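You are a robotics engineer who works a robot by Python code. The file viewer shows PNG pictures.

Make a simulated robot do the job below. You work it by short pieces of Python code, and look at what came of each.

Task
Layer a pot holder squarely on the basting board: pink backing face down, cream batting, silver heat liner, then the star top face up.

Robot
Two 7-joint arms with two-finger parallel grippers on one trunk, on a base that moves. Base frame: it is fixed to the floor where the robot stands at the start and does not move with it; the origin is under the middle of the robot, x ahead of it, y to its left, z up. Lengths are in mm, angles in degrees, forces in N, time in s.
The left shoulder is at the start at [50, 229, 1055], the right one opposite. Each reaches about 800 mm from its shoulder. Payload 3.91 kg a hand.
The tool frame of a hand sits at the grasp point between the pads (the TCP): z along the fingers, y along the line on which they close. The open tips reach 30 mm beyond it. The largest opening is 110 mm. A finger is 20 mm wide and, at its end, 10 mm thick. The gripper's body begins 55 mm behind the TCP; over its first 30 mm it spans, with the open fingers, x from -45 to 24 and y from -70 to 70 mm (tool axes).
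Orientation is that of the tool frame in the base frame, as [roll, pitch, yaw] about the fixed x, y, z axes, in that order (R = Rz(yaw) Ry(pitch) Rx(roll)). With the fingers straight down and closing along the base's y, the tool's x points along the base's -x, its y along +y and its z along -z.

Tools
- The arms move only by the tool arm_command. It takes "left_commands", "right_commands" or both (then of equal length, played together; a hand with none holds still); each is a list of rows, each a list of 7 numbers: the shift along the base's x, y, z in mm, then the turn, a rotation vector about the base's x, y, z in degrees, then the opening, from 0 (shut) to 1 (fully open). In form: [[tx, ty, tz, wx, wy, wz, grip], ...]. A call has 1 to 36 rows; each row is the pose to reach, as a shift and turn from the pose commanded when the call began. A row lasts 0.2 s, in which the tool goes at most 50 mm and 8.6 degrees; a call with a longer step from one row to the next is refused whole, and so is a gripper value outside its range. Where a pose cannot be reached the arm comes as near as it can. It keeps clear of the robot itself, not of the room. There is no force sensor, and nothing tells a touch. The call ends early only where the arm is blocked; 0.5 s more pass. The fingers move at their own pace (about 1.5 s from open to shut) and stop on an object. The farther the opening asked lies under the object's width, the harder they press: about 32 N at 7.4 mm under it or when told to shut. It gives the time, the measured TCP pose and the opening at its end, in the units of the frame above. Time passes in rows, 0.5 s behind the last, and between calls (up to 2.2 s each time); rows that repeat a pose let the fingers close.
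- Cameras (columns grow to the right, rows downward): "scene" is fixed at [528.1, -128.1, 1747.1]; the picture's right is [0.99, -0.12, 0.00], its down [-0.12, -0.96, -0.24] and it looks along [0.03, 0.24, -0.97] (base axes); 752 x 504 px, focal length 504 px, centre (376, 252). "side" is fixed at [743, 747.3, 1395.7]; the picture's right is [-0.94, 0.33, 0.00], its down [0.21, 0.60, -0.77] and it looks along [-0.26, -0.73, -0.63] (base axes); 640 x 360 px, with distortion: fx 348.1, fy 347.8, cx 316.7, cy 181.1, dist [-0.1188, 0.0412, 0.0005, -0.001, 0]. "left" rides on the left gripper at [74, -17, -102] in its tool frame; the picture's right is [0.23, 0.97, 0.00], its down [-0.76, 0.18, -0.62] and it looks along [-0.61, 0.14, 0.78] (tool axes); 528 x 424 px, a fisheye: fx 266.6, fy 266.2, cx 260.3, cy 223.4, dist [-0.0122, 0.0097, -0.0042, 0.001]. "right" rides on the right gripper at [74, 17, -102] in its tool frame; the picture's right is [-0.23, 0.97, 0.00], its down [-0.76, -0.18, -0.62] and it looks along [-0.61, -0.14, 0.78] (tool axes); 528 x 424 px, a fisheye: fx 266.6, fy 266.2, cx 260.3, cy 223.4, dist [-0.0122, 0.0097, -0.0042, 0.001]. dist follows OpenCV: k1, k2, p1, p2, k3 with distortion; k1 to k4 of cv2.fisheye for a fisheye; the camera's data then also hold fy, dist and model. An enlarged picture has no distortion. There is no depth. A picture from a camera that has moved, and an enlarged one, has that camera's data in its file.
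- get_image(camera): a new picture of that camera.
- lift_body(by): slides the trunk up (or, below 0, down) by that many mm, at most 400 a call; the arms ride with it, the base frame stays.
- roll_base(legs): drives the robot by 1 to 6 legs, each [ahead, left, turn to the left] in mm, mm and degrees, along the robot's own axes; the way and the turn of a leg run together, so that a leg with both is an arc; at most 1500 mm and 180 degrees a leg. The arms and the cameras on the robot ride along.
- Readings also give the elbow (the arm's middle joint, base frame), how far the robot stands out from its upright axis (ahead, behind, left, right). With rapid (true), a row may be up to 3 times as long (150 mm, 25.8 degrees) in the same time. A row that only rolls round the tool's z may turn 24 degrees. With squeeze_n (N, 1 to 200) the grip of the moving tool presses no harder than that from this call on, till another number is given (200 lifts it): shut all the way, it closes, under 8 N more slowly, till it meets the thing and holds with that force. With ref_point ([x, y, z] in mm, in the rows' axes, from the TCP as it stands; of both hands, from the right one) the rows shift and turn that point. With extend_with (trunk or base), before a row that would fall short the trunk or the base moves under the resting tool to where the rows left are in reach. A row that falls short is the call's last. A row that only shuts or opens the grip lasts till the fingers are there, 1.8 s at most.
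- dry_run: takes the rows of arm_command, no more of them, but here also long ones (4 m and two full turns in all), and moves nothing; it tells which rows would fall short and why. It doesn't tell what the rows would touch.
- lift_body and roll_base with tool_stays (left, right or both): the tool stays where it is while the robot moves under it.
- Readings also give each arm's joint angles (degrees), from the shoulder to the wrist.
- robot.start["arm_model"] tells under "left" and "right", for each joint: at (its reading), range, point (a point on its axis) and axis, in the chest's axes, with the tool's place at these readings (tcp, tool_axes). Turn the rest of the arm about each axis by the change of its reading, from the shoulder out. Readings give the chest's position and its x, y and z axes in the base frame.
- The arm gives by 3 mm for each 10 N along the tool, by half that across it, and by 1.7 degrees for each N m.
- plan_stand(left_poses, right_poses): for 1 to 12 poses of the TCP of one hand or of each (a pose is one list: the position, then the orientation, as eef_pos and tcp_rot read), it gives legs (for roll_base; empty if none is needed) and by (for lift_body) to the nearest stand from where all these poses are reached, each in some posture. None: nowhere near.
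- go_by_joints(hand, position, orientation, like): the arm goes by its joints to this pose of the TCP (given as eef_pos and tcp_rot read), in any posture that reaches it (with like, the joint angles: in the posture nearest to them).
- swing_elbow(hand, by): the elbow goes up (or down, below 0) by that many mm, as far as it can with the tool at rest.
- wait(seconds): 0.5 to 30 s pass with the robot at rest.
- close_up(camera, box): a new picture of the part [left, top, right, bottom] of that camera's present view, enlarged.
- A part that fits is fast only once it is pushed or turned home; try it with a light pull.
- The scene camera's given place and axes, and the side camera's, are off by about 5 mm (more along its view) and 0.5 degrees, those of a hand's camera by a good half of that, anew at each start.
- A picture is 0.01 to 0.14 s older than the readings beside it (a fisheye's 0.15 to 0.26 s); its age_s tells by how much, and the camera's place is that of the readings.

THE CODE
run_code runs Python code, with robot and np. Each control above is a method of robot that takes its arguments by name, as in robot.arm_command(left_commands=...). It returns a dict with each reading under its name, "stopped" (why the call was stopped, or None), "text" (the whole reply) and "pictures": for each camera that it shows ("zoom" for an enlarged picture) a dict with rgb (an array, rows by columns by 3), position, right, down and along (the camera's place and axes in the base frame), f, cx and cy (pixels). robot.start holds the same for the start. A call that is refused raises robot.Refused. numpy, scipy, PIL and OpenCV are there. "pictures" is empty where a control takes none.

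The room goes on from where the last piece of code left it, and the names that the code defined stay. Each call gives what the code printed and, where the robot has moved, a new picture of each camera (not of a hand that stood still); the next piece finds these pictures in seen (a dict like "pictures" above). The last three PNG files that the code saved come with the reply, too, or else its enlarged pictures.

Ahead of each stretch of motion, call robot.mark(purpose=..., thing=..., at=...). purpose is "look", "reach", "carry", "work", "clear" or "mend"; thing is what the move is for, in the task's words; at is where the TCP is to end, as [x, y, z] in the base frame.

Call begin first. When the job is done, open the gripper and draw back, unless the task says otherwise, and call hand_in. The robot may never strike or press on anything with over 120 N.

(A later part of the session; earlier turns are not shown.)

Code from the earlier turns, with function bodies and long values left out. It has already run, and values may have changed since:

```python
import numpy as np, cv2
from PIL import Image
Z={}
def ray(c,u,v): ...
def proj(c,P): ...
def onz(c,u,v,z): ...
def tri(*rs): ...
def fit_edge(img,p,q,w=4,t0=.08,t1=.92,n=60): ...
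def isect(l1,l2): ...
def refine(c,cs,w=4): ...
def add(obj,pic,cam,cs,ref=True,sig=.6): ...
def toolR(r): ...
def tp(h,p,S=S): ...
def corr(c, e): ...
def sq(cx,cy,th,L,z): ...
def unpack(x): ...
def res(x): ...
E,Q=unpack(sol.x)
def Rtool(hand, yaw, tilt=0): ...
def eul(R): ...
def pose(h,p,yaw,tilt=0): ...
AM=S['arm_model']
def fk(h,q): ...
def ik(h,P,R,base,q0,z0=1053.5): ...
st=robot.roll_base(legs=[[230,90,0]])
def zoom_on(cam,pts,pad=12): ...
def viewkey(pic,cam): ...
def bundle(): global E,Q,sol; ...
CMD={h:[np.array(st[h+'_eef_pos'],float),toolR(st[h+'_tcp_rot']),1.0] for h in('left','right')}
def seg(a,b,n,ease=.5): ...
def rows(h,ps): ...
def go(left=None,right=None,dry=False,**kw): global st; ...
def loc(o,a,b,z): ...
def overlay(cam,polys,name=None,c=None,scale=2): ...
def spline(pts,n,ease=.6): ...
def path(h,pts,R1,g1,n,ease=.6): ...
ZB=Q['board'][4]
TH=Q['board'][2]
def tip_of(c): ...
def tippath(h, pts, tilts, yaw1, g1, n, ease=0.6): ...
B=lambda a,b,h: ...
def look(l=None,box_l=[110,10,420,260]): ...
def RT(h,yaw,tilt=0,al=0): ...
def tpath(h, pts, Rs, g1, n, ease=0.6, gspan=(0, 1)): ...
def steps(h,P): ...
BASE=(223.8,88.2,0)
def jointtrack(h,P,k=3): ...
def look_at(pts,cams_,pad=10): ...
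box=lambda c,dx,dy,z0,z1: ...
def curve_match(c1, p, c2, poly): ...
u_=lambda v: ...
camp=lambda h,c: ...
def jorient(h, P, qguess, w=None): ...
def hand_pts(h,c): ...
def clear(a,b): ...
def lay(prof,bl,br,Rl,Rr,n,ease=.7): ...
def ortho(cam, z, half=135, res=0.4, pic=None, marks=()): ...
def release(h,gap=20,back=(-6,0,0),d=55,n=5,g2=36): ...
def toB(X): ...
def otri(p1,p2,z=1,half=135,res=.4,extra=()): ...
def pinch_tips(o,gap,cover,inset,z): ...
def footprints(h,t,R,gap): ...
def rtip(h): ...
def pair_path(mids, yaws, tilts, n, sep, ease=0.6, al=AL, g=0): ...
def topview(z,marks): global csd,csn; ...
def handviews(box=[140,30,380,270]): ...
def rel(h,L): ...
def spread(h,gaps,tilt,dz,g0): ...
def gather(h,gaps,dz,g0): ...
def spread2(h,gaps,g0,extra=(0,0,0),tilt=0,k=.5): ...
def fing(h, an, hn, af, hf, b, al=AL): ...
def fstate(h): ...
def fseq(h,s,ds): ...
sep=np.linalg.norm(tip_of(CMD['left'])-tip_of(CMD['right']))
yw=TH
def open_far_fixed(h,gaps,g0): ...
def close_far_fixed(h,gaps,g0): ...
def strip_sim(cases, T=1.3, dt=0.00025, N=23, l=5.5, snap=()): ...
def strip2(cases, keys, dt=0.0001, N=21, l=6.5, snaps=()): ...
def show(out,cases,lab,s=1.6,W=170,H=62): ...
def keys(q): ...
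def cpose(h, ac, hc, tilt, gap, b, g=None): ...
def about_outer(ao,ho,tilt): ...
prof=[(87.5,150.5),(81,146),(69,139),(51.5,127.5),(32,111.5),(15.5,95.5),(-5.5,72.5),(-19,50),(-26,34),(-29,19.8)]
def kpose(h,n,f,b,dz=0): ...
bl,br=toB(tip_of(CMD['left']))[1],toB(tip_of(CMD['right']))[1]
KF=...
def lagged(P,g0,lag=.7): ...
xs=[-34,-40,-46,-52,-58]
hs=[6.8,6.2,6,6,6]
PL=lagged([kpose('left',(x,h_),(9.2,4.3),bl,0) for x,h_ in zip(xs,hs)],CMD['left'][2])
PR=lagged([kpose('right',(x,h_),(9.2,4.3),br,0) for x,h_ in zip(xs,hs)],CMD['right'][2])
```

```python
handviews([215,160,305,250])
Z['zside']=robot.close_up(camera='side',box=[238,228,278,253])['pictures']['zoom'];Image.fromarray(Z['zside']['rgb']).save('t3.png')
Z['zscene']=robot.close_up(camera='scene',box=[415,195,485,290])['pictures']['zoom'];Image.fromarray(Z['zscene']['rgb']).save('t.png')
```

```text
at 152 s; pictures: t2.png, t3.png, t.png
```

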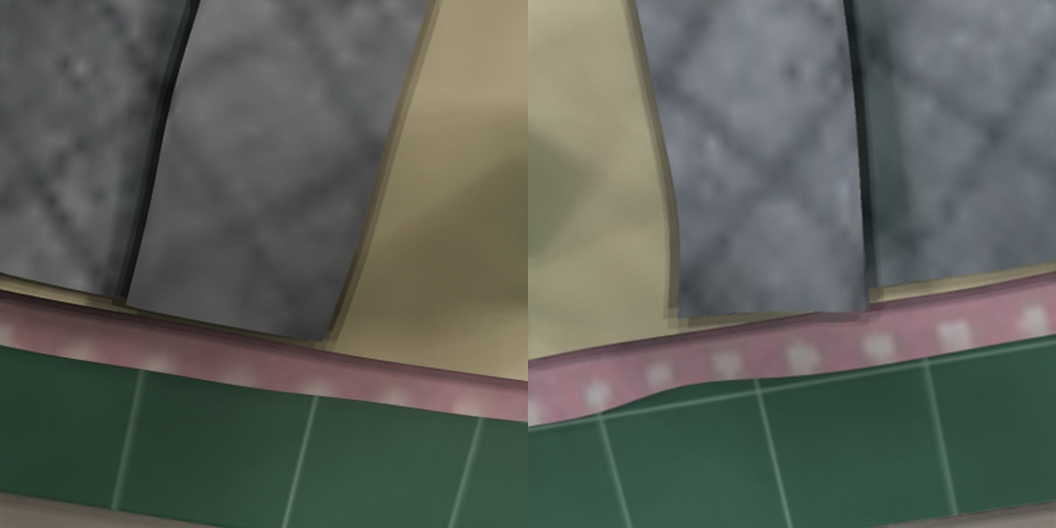

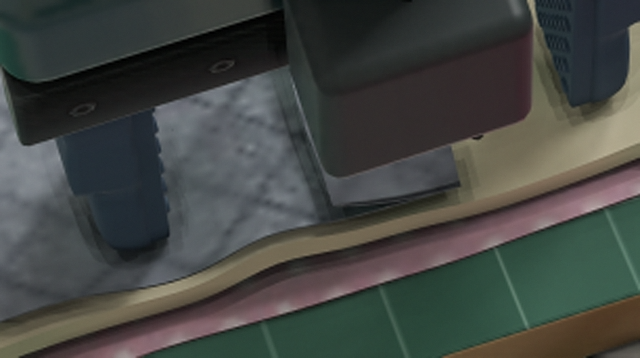

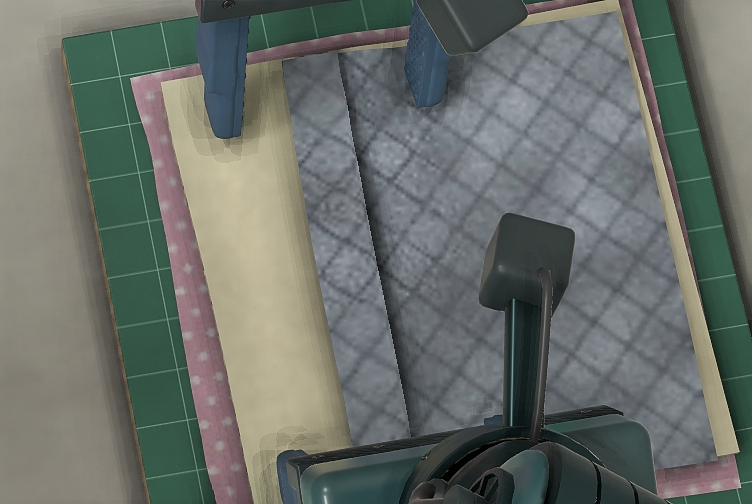

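```python
import inspect
for cam in ['scene','side','left','right']:
    seen[cam]=robot.get_image(camera=cam)['pictures'][cam]
topview(8,[(4,1.5,178)])
handviews([100,20,420,300])
Image.fromarray(np.hstack([seen['left']['rgb'],seen['right']['rgb']])).save('t3.png')
for h in ('left','right'):
    print(h,toB(rtip(h)),st[h+'_finger_gap'],st[h+'_joint angles'])
print(E)
```

```text
left [-24.31  71.01   9.03] 66.7 [82.6, 41.0, -93.0, 99.8, -85.6, 66.1, -29.9]
right [-25.07 -68.72   9.19] 67.2 [94.1, 29.5, -108.5, 92.9, -73.7, 57.5, -36.5]
{'scene': array([-6.  , -5.14, -2.13,  0.22, -0.13, -0.47]), 'side': array([-2.55,  1.03,  1.16,  0.3 ,  0.05, -0.09]), 'left': array([ 1.67,  0.79,  0.31,  0.26,  0.2 , -0.12]), 'right': array([-1.5 , -0.11, -6.51, -0.26, -0.25, -0.27])}
at 152 s; pictures: t.png, t2.png, t3.png
```

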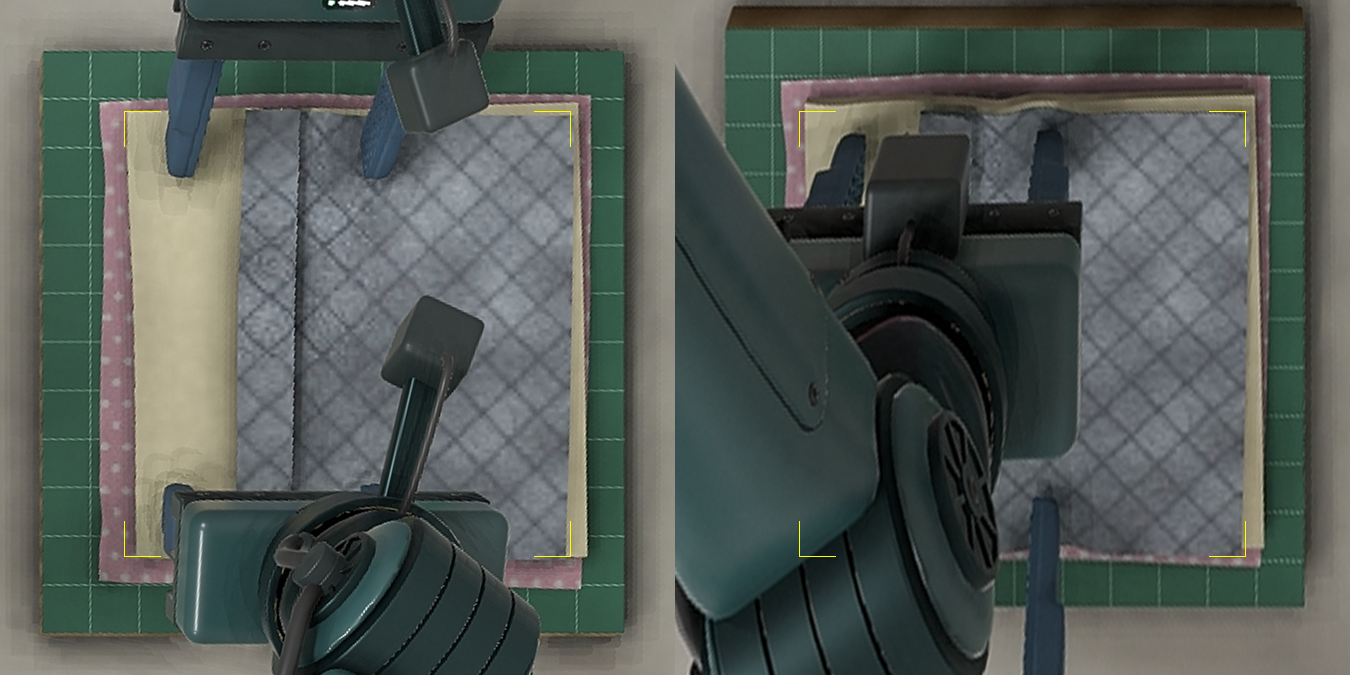

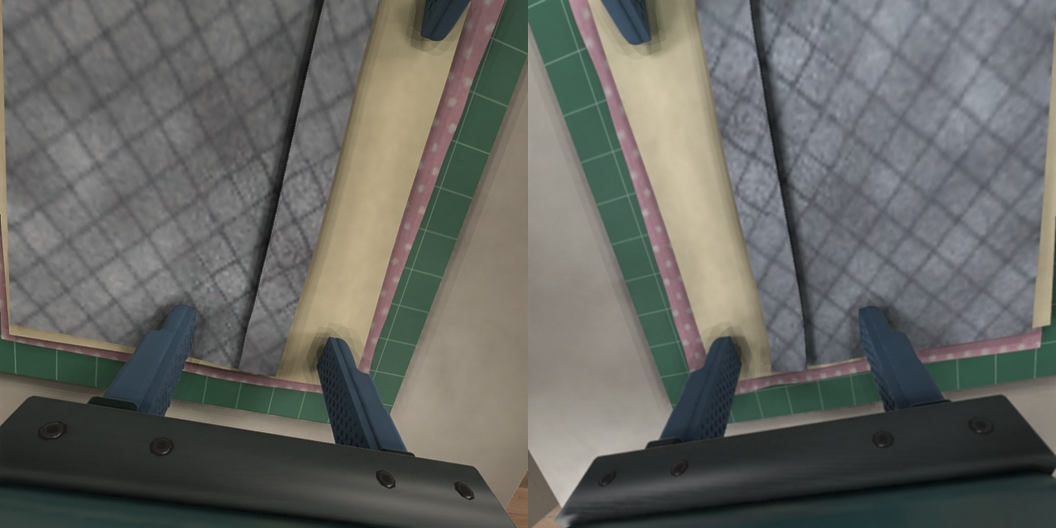

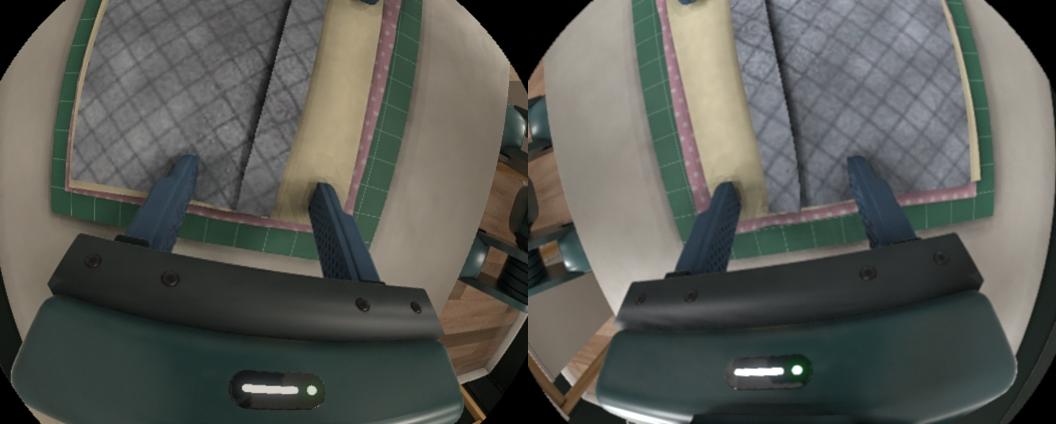

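```python
pts=[B(a,b,h) for a in(-50,-5) for b in(70,98) for h in(3,14)]
Z['zside']=zoom_on('side',pts,6)
Z['zleft']=zoom_on('left',pts,4)
pts=[B(a,b,h) for a in(-50,-5) for b in(-70,-98) for h in(3,14)]
Z['zright']=zoom_on('right',pts,4)
for k in('zside','zleft','zright'):
    print(k,Z[k]['rgb'].shape,Z[k]['f'],toB(Z[k]['position']))
    im=Image.fromarray(Z[k]['rgb']);im=im.resize((im.width*2,im.height*2),Image.LANCZOS);im.save(k+'.png')
```

```text
zside (358, 640, 3) 4216.7 [ 65.54 629.85 624.47]
zleft (528, 528, 3) 1442.9 [ -3.89  47.6  158.97]
zright (528, 528, 3) 1509.8 [ -5.46 -45.27 157.97]
at 152 s; pictures: zside.png, zleft.png, zright.png
```

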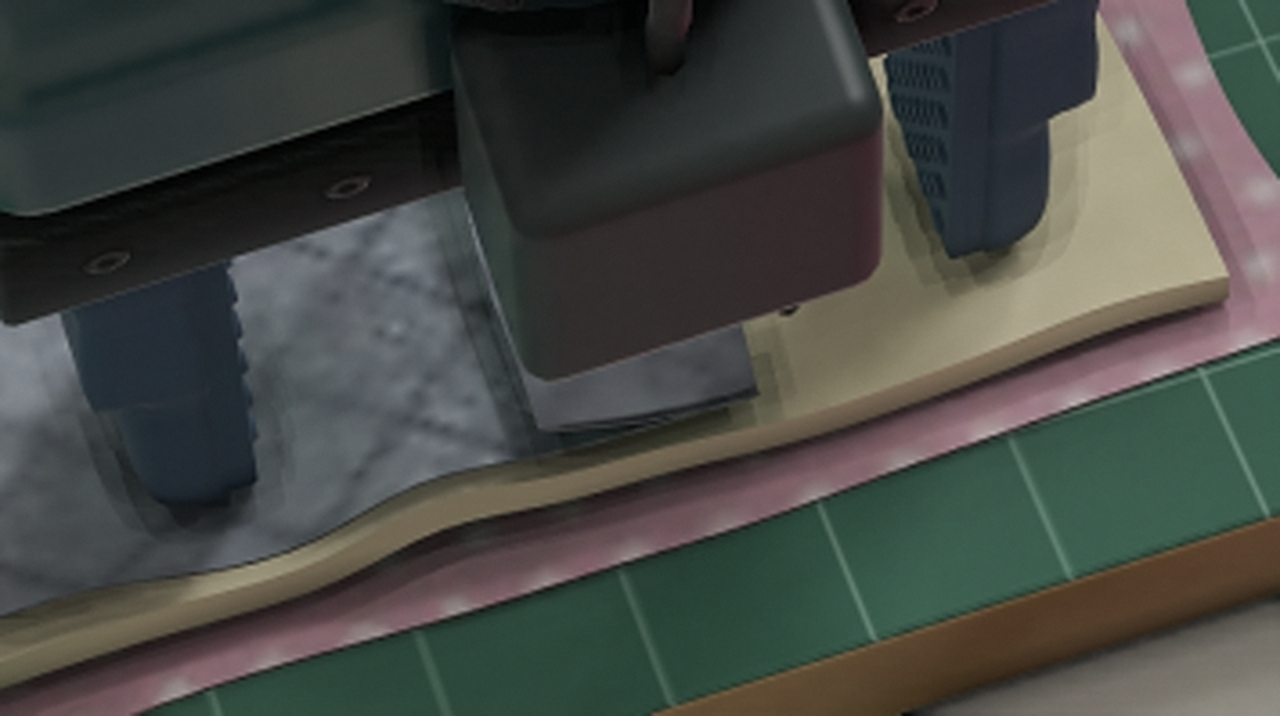

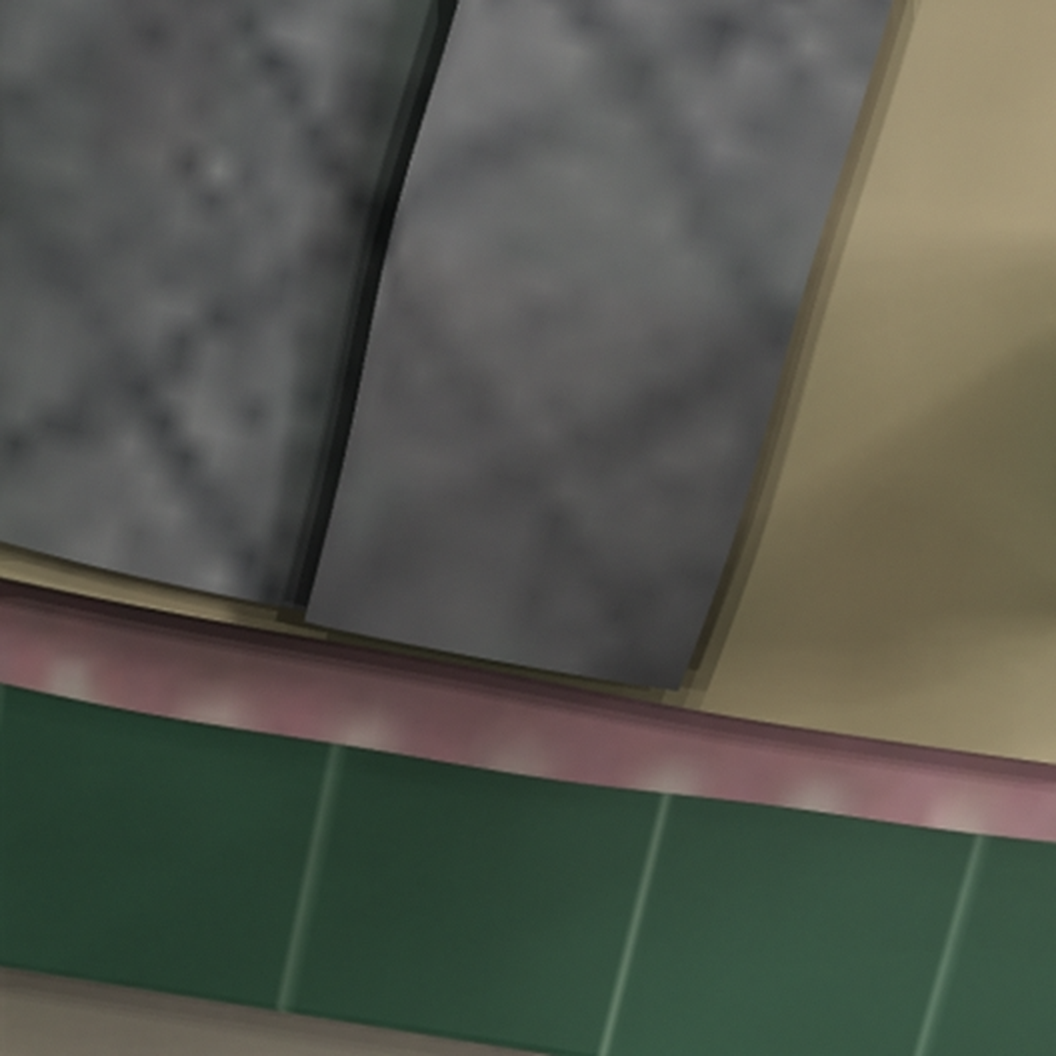

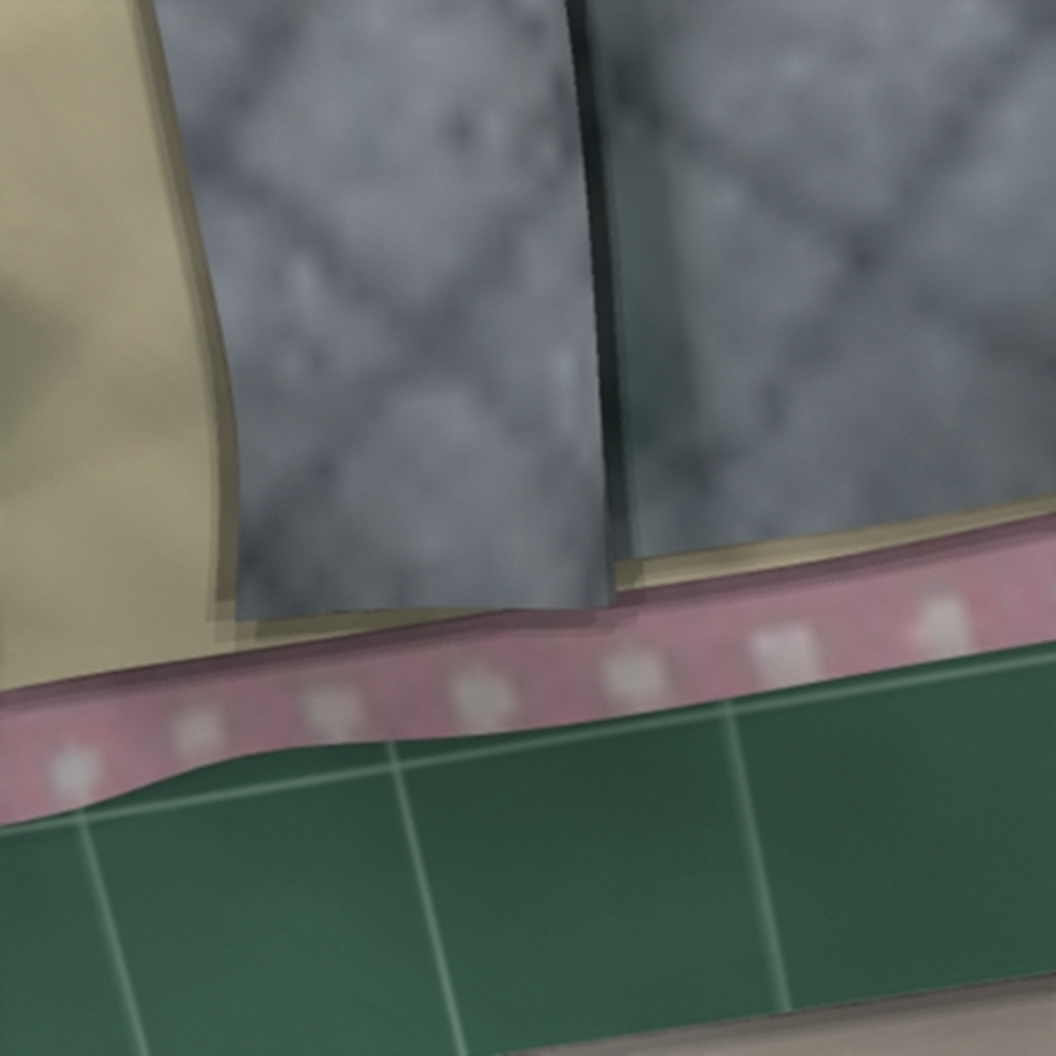

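```python
for k in('scene','side'):
    im=Image.fromarray(seen[k]['rgb']);im=im.resize((im.width*2,im.height*2),Image.LANCZOS);im.save(k+'.png')
print(st['text']);print(Q);print(BASE)
```

```text
clock: 151.9
left_eef_pos: [687.4, 194.4, 808.4]
left_tcp_rot: [178.6, -20.2, -86.0]
left_finger_gap: 66.7
left_joint angles: [82.6, 41.0, -93.0, 99.8, -85.6, 66.1, -29.9]
left_elbow: [520.4, 506.8, 1025.6]
right_eef_pos: [696.4, 34.3, 808.6]
right_tcp_rot: [-178.7, -20.0, 93.2]
right_finger_gap: 67.2
right_joint angles: [94.1, 29.5, -108.5, 92.9, -73.7, 57.5, -36.5]
right_elbow: [554.0, -274.9, 1074.4]
left joints allow a turn about the tool's z of: [140.0, -200.0]
right joints allow a turn about the tool's z of: [230.0, -130.0]
trunk travel left (down, up): [-275.0, 228.0]
robot x, y, heading: [224.6, 92.7, 0.0]
stands out: [533.0, 295.0, 480.0, 434.0]
chest position: [224.3, 89.8, 1057.8]
chest axes: [[1.0, 0.0, 0.0003], [0.0, 1.0, 0.0], [-0.0003, 0.0, 1.0]]
{'pink': array([561.02, 330.54,   6.44, 199.88, 759.87]), 'cream': array([ 817.4 , -155.06,   -0.58,  182.19,  764.06]), 'silver': array([792.82, 339.4 ,   0.39, 178.29, 759.95]), 'star': array([ 587.73, -168.82,    8.4 ,  170.06,  759.76]), 'board': array([715.98, 114.62,   3.5 , 234.46, 771.23])}
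(223.8, 88.2, 0)
at 152 s; pictures: scene.png, side.png
```

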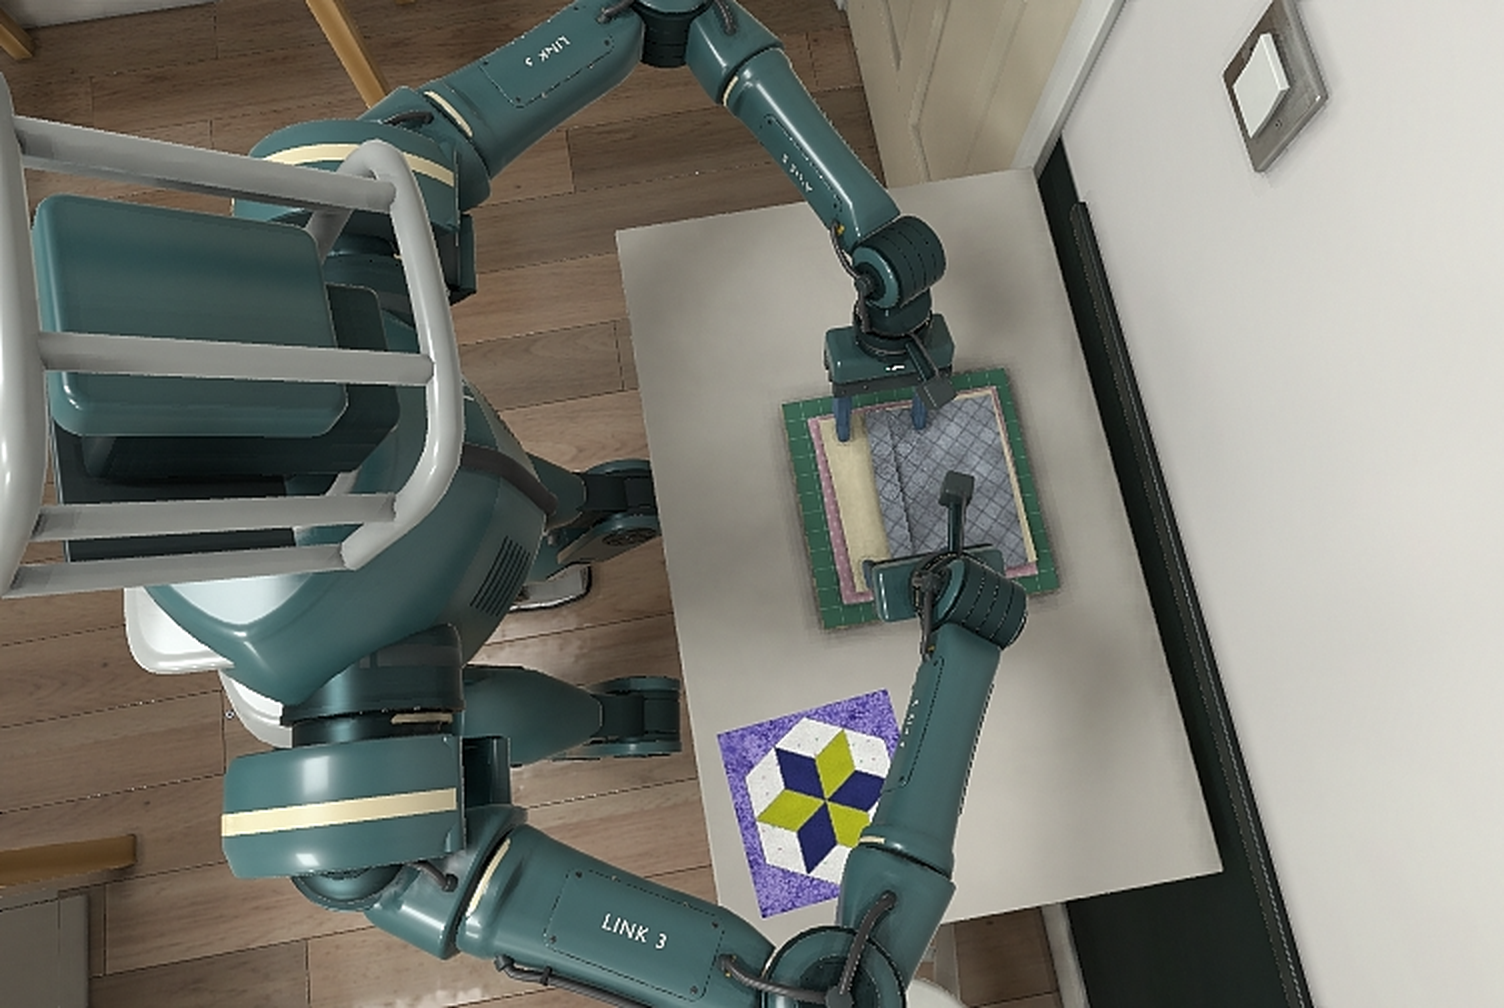

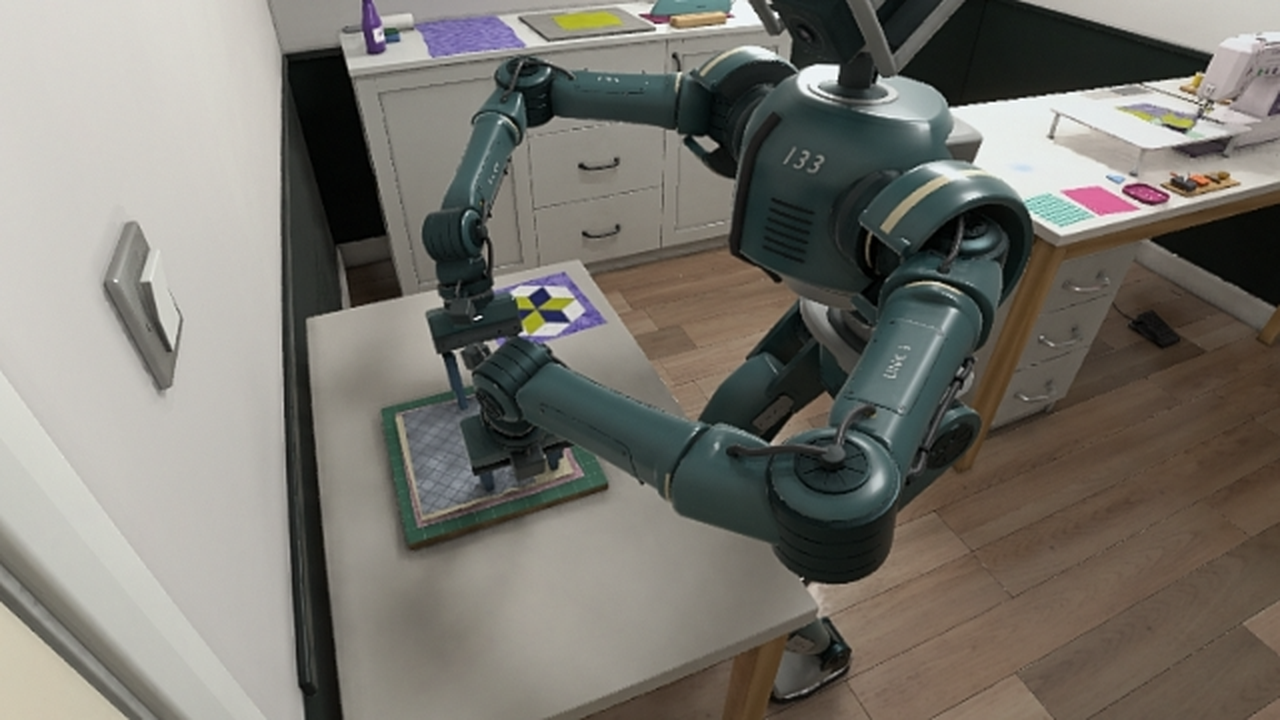

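```python
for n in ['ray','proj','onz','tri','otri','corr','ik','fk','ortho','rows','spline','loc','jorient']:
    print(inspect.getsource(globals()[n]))
csn,csd=corr(seen['scene'],E['scene']),corr(seen['side'],E['side'])
for uv in [(615,231),(1033,169),(1222,871),(680,645),(720,905),(645,420)]:
    print(uv,onz(csn,(uv[0]/2-.25,uv[1]/2-.25),759))
```

```text
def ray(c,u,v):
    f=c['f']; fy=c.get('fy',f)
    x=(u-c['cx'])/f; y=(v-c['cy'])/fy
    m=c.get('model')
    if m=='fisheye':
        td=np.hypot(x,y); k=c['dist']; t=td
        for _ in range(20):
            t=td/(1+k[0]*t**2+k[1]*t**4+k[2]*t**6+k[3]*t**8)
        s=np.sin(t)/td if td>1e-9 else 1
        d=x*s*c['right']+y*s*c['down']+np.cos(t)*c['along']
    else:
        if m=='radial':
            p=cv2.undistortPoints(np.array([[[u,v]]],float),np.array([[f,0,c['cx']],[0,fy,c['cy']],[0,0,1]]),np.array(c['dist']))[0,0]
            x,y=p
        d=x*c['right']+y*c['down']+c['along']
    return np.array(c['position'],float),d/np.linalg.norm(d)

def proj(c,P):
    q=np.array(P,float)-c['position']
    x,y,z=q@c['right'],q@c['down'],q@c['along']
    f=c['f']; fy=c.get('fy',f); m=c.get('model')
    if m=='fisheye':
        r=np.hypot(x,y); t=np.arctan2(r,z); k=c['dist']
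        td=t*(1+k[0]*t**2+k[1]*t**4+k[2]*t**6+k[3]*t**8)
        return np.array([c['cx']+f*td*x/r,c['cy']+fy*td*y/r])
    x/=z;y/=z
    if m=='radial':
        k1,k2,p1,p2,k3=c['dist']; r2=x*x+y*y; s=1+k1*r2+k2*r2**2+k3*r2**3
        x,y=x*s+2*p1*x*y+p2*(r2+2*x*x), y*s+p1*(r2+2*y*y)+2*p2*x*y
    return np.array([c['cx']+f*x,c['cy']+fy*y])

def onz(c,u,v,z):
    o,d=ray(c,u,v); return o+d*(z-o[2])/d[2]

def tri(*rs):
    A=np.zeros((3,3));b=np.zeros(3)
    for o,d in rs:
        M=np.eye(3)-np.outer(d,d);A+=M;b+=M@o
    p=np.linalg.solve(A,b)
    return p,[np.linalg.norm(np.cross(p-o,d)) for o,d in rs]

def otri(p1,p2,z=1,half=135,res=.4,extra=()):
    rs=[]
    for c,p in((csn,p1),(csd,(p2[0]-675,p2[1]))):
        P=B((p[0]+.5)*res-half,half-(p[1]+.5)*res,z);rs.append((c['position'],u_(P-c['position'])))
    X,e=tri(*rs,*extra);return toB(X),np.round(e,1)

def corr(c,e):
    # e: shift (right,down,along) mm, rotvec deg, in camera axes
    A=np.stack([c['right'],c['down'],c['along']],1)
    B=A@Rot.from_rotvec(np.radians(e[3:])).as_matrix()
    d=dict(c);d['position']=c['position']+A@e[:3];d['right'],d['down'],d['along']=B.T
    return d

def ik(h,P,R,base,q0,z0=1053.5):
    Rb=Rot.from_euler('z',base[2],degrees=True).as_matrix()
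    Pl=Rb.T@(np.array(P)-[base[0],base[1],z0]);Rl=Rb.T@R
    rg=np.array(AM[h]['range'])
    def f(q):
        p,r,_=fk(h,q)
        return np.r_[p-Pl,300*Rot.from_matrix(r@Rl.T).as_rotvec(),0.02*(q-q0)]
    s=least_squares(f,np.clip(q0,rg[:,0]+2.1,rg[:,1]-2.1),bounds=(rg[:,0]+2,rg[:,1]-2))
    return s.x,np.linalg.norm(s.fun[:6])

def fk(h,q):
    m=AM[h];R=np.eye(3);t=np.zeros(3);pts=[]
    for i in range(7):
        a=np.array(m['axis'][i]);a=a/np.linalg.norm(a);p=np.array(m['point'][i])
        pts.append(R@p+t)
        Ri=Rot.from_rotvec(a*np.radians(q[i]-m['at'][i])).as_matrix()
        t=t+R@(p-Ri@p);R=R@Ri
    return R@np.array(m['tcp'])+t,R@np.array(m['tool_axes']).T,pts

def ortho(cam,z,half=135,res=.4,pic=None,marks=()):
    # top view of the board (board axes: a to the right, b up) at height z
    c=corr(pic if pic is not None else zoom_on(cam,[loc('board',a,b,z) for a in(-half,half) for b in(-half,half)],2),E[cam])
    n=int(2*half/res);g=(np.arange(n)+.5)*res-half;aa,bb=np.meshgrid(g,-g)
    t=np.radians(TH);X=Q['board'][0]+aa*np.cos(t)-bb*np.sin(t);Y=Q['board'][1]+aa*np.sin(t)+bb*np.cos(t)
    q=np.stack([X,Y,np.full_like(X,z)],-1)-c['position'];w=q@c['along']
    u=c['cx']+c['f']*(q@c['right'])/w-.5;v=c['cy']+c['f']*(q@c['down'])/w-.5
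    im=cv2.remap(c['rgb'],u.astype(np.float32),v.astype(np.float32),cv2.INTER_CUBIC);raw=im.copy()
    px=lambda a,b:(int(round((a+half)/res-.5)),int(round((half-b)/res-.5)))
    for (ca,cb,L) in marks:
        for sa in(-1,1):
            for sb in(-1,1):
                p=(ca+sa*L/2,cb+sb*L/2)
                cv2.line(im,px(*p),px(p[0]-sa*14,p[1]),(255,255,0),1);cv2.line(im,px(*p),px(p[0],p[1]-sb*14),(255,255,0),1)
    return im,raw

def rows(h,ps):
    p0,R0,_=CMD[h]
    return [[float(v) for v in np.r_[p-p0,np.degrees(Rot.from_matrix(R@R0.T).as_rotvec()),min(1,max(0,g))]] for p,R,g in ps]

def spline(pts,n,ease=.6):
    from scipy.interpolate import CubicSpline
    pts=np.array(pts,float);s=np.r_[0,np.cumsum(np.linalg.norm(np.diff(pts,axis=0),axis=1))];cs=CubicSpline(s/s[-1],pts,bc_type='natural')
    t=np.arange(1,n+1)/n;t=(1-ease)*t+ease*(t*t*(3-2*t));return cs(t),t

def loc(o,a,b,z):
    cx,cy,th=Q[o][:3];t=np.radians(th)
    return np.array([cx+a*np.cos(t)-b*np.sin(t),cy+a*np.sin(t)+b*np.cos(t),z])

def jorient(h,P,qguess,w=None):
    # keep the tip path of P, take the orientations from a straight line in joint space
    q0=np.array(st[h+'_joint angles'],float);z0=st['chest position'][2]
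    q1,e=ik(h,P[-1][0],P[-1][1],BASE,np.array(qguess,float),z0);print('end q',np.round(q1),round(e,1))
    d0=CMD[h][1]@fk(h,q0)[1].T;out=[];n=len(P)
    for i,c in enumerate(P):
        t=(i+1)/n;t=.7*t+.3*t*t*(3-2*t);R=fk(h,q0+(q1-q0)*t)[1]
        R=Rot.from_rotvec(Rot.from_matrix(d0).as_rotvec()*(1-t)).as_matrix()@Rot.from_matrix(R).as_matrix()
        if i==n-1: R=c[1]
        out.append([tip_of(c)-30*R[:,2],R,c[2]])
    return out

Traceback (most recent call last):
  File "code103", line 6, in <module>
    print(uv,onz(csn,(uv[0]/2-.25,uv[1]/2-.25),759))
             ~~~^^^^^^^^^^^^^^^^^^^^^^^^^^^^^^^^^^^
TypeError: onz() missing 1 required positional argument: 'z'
at 152 s; pictures: none, as the robot has not moved
```

```python
for uv in [(615,231),(1033,169),(1222,871),(680,645),(720,905),(645,420)]:
    print(uv,onz(csn,uv[0]/2,uv[1]/2,759))
for uv in [(816,603),(579,260),(307,318),(685,412)]:
    print(uv,onz(csd,uv[0]/2,uv[1]/2,759))
cs_,cl_=corr(Z['zside'],E['side']),corr(Z['zleft'],E['left'])
for n,p,q in(('A',(540,428),(307,622)),('F',(757,393),(680,688))):
    X,e=tri(ray(cs_,p[0]/2,p[1]/2),ray(cl_,q[0]/2,q[1]/2));print(n,toB(X),e)
# heights along the left edge from the side camera, taking b as known
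def onb(c,uv,b):
    o,d=ray(c,uv[0]/2,uv[1]/2);o_=toB(o);d_=toB(o+d)-o_;return o_+d_*(b-o_[1])/d_[1]
for uv in[(540,428),(757,393),(650,420),(540,455),(480,470),(430,483),(350,520),(290,548),(200,572),(50,602),(750,405)]: print(uv,onb(cs_,uv,89))
print(AM['left']['range'],AM['right']['range'])
```

```text
(615, 231) [435.88 447.44 759.  ]
(1033, 169) [901.93 471.97 759.  ]
(1222, 871) [ 945.25 -271.83  759.  ]
(680, 645) [464.31  -7.76 759.  ]
(720, 905) [ 478.67 -249.64  759.  ]
(645, 420) [449.94 227.62 759.  ]
(816, 603) [437.79 441.93 759.  ]
(579, 260) [ 481.19 -296.19  759.  ]
(307, 318) [ 944.71 -272.43  759.  ]
(685, 412) [455.26 129.72 759.  ]
A [-16.09  89.78  11.84] [np.float64(0.4832372508565508), np.float64(0.48323725085648617)]
F [-36.98  90.59   8.65] [np.float64(0.701843826218702), np.float64(0.701843826218578)]
(540, 428) [-15.73  89.    10.95]
(757, 393) [-36.6   89.     6.67]
(650, 420) [-26.12  89.     7.46]
(540, 455) [-15.34  89.     7.27]
(480, 470) [-9.56 89.    7.73]
(430, 483) [-4.75 89.    8.04]
(350, 520) [ 3.16 89.    6.34]
(290, 548) [ 9.08 89.    5.04]
(200, 572) [17.61 89.    5.52]
(50, 602) [31.51 89.    7.67]
(750, 405) [-35.78  89.     5.31]
[[-66.0, 170.0], [-23.0, 147.0], [-147.0, 147.0], [2.0, 144.0], [-164.0, 164.0], [-115.0, 115.0], [-172.0, 172.0]] [[-66.0, 170.0], [-23.0, 147.0], [-147.0, 147.0], [2.0, 144.0], [-164.0, 164.0], [-115.0, 115.0], [-172.0, 172.0]]
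at 152 s; pictures: none, as the robot has not moved
```

```python
cr_=corr(Z['zright'],E['right'])
for uv in[(307,622),(340,470),(378,250),(435,30)]: print('LA',toB(onz(cl_,uv[0]/2,uv[1]/2,ZB+12)))
for uv in[(680,688),(745,510),(810,290),(885,20)]: print('LF',toB(onz(cl_,uv[0]/2,uv[1]/2,ZB+8.5)))
for uv in[(615,603),(601,420),(590,230),(568,20)]: print('RA',toB(onz(cr_,uv[0]/2,uv[1]/2,ZB+12.5)))
for uv in[(237,618),(238,420),(200,230),(160,20)]: print('RF',toB(onz(cr_,uv[0]/2,uv[1]/2,ZB+8.5)))
print('Rmain',toB(onz(cr_,630/2,558/2,ZB+7)))
print(bl,br,[toB(tip_of(CMD[h])) for h in('left','right')])
print(fk('left',st['left_joint angles'])[0],fk('left',st['left_joint angles'])[2])
HT=759-ZB
for bx in(0,40,80):
  for z0 in(1057,1110):
    print('base',bx,z0)
    for name,a,b,h_,T in[('edge',-262,0,HT,70),('edge star',-262,-270,HT,70),('hang',88,2,175,60),('rel',-72,2,14,38),('flip end',-135,0,HT+12,5),('press star',-190,-270,HT+4,15)]:
        o=[]
        for h,sg in(('left',1),('right',-1)):
            R=RT(h,TH,T,18);q,e=ik(h,B(a,b+sg*74,h_)-30*R[:,2],R,(bx,88,0),np.array(st[h+'_joint angles'],float),z0);o+=[np.round(q).astype(int),round(e,1)]
        print(' ',name,*o)
```

```text
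LA [-16.57  89.77  12.  ]
LA [-16.69  81.37  12.  ]
LA [-16.38  69.78  12.  ]
LA [-17.01  58.52  12.  ]
LF [-37.72  90.64   8.5 ]
LF [-38.9   80.11   8.5 ]
LF [-39.48  67.77   8.5 ]
LF [-39.92  53.43   8.5 ]
RA [-23.88 -87.06  12.5 ]
RA [-22.69 -77.26  12.5 ]
RA [-21.32 -67.54  12.5 ]
RA [-20.35 -57.16  12.5 ]
RF [-44.92 -85.39   8.5 ]
RF [-42.26 -74.59   8.5 ]
RF [-41.85 -64.28   8.5 ]
RF [-41.32 -53.38   8.5 ]
Rmain [-23.24 -86.3    7.  ]
73.14217132817531 -67.94217132817532 [array([-24.31,  73.14,   8.57]), array([-24.31, -67.94,   8.57])]
[ 463.19  105.56 -248.85] [array([ 50. , 164.6,   0. ]), array([ 50., 229.,   0.]), array([119.56, 290.02,  -9.03]), array([294.88, 417.31, -32.81]), array([360.4 , 345.68, -46.53]), array([463.69, 171.39, -70.62]), array([ 463.53,  152.33, -122.21])]
base 0 1057
  edge [ -24  -21   -6  125 -162   38 -125] 9.5 [ -19  -17   -8  123 -162   42 -122] 0.1
  edge star [  87  -21 -129   88 -162   81   44] 14.5 [  76   83 -123  112  -77  -26 -111] 0.0
  hang [  92   18  -96   51 -114   29  -47] 0.0 [  94    7 -106   36  -86   23  -68] 0.0
  rel [  80   33  -94   86 -125   45  -26] 0.0 [  89   25 -109   79 -113   34  -29] 0.0
  flip end [ 83  28 -92  73 -86  66 -44] 0.0 [  90   19 -105   64  -71   61  -55] 0.0
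  press star [  83  -11  -98   55 -101   58  -18] 0.0 [  90   60 -107   82  -72   55  -81] 0.0
base 0 1110
  edge [ -24  -16   -7  117 -162   28 -122] 0.0 [ -19   -6  -12  114 -162   30 -113] 0.0
  edge star [  83  -21 -133   83 -162   77   45] 38.1 [  66   76 -121  104  -82  -34 -106] 0.0
  hang [  87   18  -97   49 -119   25  -43] 0.0 [  89    5 -107   34  -86   18  -69] 0.0
  rel [  74   31  -94   81 -130   41  -25] 0.0 [  83   23 -109   74 -119   31  -28] 0.0
  flip end [ 78  26 -94  69 -88  61 -47] 0.0 [  84   17 -107   60  -73   57  -57] 0.0
  press star [  77  -13 -101   50 -103   54  -20] 0.0 [  83   57 -107   78  -72   49  -84] 0.0
base 40 1057
  edge [ -33  -21   -9  131 -162   35 -126] 4.7 [ -27  -15  -11  129 -162   39 -122] 0.1
  edge star [  86  -21 -127   94 -162   87   44] 21.8 [  76   89 -126  118  -81  -28 -113] 0.0
  hang [  90   26  -92   68 -128   36  -35] 0.0 [  98   16 -108   58 -111   24  -39] 0.0
  rel [  77   38  -92   97 -131   50  -20] 0.0 [  87   30 -105   90 -124   40  -21] 0.0
  flip end [ 83  33 -94  85 -89  65 -37] 0.0 [  92   25 -108   78  -75   57  -46] 0.0
  press star [  83   -8  -98   68 -106   60   -8] 0.0 [  92   67 -109   92  -76   53  -77] 0.0
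base 40 1110
  edge [ -32  -14  -10  121 -162   25 -121] 0.0 [ -26   -6  -14  120 -162   27 -114] 0.0
  edge star [  82  -21 -131   89 -162   83   45] 44.9 [  66   80 -124  109  -84  -37 -109] 0.0
  hang [  84   26  -90   67 -136   33  -31] 0.0 [  91   16 -105   57 -121   22  -34] 0.0
  rel [  71   36  -92   92 -138   45  -19] 0.0 [  79   28 -104   86 -130   37  -20] 0.0
  flip end [ 78  32 -96  82 -91  59 -38] 0.0 [  87   23 -110   74  -77   53  -48] 0.0
  press star [  77   -9 -101   63 -110   56   -9] 0.0 [  85   64 -111   89  -76   46  -79] 0.0
base 80 1057
  edge [ -42  -20  -13  135 -162   31 -127] 0.0 [ -36  -13  -14  133 -162   35 -122] 0.0
  edge star [  84  -21 -125   99 -162   93   43] 31.7 [  77   95 -131  122  -86  -30 -112] 0.0
  hang [  88   32  -88   81 -136   42  -28] 0.0 [  96   23 -101   73 -127   32  -28] 0.0
  rel [  75   42  -91  106 -137   54  -14] 0.0 [  85   34 -103  100 -131   45  -14] 0.0
  flip end [ 83  38 -94  96 -92  64 -30] 0.0 [  94   29 -110   90  -79   55  -38] 0.0
  press star [  82   -6  -98   78 -112   63    1] 0.0 [  93   73 -111  102  -80   52  -73] 0.0
base 80 1110
  edge [ -40  -11  -13  125 -162   20 -120] 0.0 [ -34   -4  -15  124 -162   23 -115] 0.0
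  edge star [  80  -21 -129   95 -162   89   45] 53.9 [  65   84 -129  114  -87  -41 -110] 0.0
  hang [  81   32  -87   80 -144   39  -25] 0.0 [  88   23  -97   72 -136   31  -25] 0.0
  rel [  68   40  -91  102 -144   50  -13] 0.0 [  76   33 -101   96 -138   43  -14] 0.0
  flip end [ 78  36 -97  93 -96  58 -31] 0.0 [  89   27 -112   86  -82   50  -39] 0.0
  press star [  76   -7 -100   74 -117   59    0] 0.0 [  88   70 -114   98  -81   44  -75] 0.0
at 152 s; pictures: none, as the robot has not moved
```

```python
def tipover(box={'left':[150,120,350,240],'right':[170,120,370,240]},marks=()):
    ims=[]
    for h in('left','right'):
        z=robot.close_up(camera=h,box=box[h])['pictures']['zoom'];Z['z'+h]=z;c=corr(z,E[h]);im=cv2.resize(z['rgb'],None,fx=2,fy=2,interpolation=cv2.INTER_CUBIC)
        p=np.array(st[h+'_eef_pos']);R=toolR(st[h+'_tcp_rot']);g=st[h+'_finger_gap']/2
        for sy in(-1,1):
            pts=[p+R@[x,sy*y,30] for x,y in[(-10,g),(10,g),(10,g+10),(-10,g+10)]]
            cv2.polylines(im,[np.array([proj(c,X)*2 for X in pts]).astype(np.int32)],True,(255,255,0),1)
        for m in marks:
            cv2.circle(im,tuple(int(v) for v in proj(c,B(*m))*2),3,(255,0,0),1)
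        ims.append(im)
    Image.fromarray(np.vstack(ims)).save('t2.png');print(ims[0].shape)
tipover()
```

```text
(1056, 1056, 3)
at 152 s; pictures: none, as the robot has not moved
```

View t2.png

```text
The path t2.png is not an absolute path, it should start with `/`. Maybe you meant /t2.png?
```

```python
im=Image.open('t2.png');print(im.size)
a=np.array(im);Image.fromarray(np.vstack([a[250:900],a[1056+250:1056+900]])).save('t4.png')
```

```text
(1056, 2112)
at 152 s; pictures: t4.png
```

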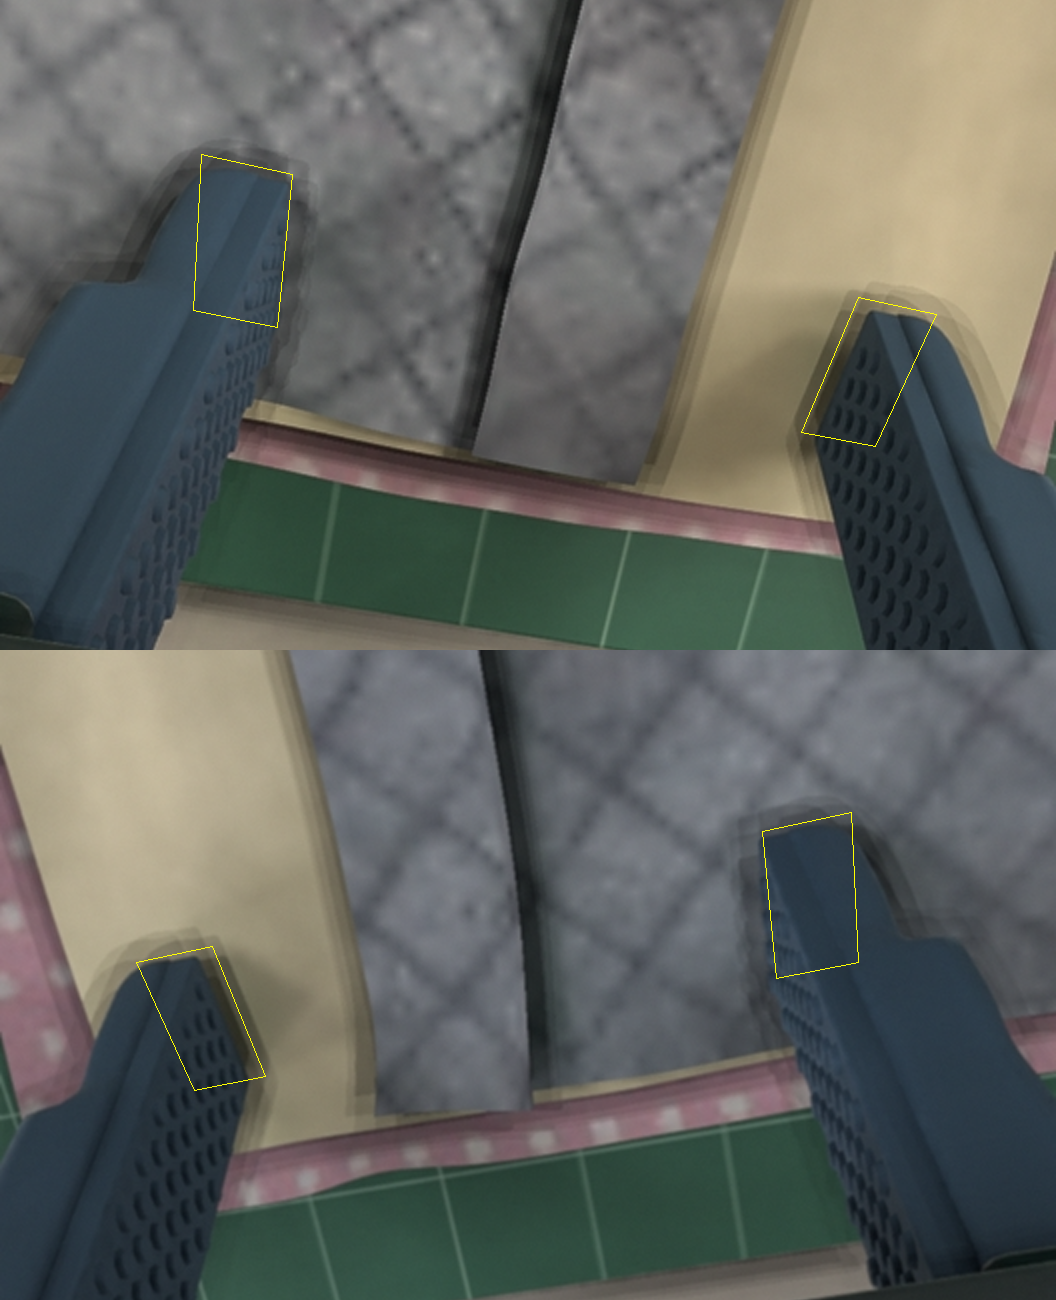

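```python
robot.mark(purpose='mend',thing='silver heat liner',at=[float(v) for v in B(-48,2,50)])
KL=[(7,8,60),(1,10,49),(-7,10,40),(-12.5,9.6,40),(-15.8,10.8,40),(-18.5,13.3,40),(-21.5,15.6,40),(-25,17,40),(-28,17.3,40)]
KR=[(6,8,60),(-1,9.6,49),(-11,9.6,40),(-18,9.5,40),(-21.5,10.3,40),(-23.7,12,40),(-26.2,13.7,40),(-29,14.8,40),(-32,15,40)]
PL=[cpose('left',a,h_,-1.5,g,bl) for a,h_,g in KL];PR=[cpose('right',a,h_,-1.5,g,br) for a,h_,g in KR]
print(clear(PL[-1],PR[-1]))
go(PL,PR)
```

```text
44.35691231582275
left cmd [663.82 194.99 820.65] read [662.8, 194.2, 818.1] rot err [-0.3  -0.11 -0.01] gap 39.9 q [83.8, 43.5, -92.6, 106.3, -86.5, 66.8, -25.4]
right cmd [669.68  33.44 818.35] read [668.8, 33.3, 818.9] rot err [-0.18 -0.19  0.08] gap 39.6 q [97.6, 31.9, -110.1, 100.4, -74.4, 56.2, -31.7]
at 154 s; pictures: scene, right, left, side
```

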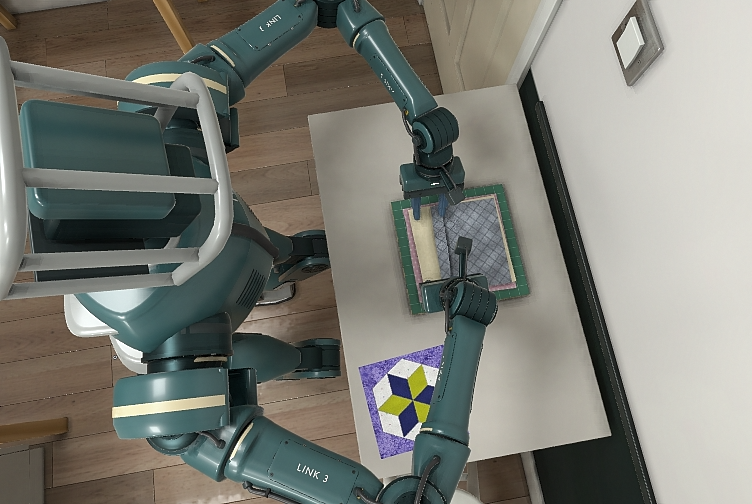

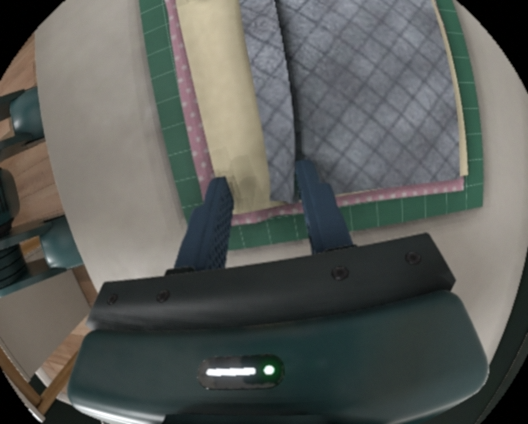

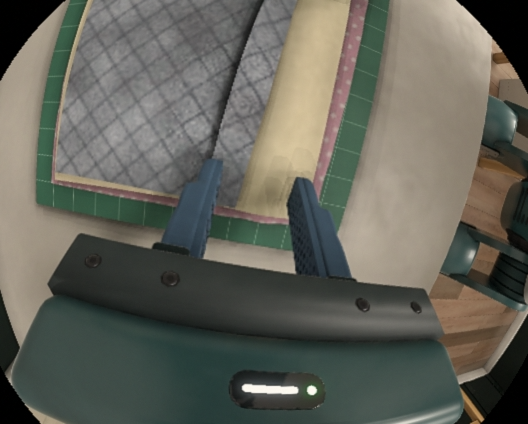

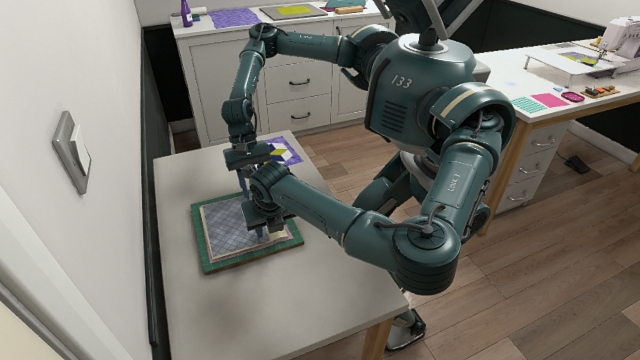

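```python
topview(8,[(4,1.5,178)])
handviews([170,70,350,250])
im=Image.open('t2.png');im.resize((im.width*3//2,im.height*3//2),Image.LANCZOS).save('t2.png')
pts=[B(a,b,h) for a in(-70,-5) for b in(70,98) for h in(3,24)]
Z['zside']=zoom_on('side',pts,6);Image.fromarray(Z['zside']['rgb']).resize((1280,716),Image.LANCZOS).save('zside.png')
for h in ('left','right'): print(h,toB(rtip(h)),toB(tip_of(CMD[h])))
```

```text
left [-48.93  72.26  18.75] [-47.9   73.14  21.24]
right [-52.72 -68.13  19.45] [-51.9  -67.94  18.94]
at 154 s; pictures: t.png, t2.png, zside.png
```

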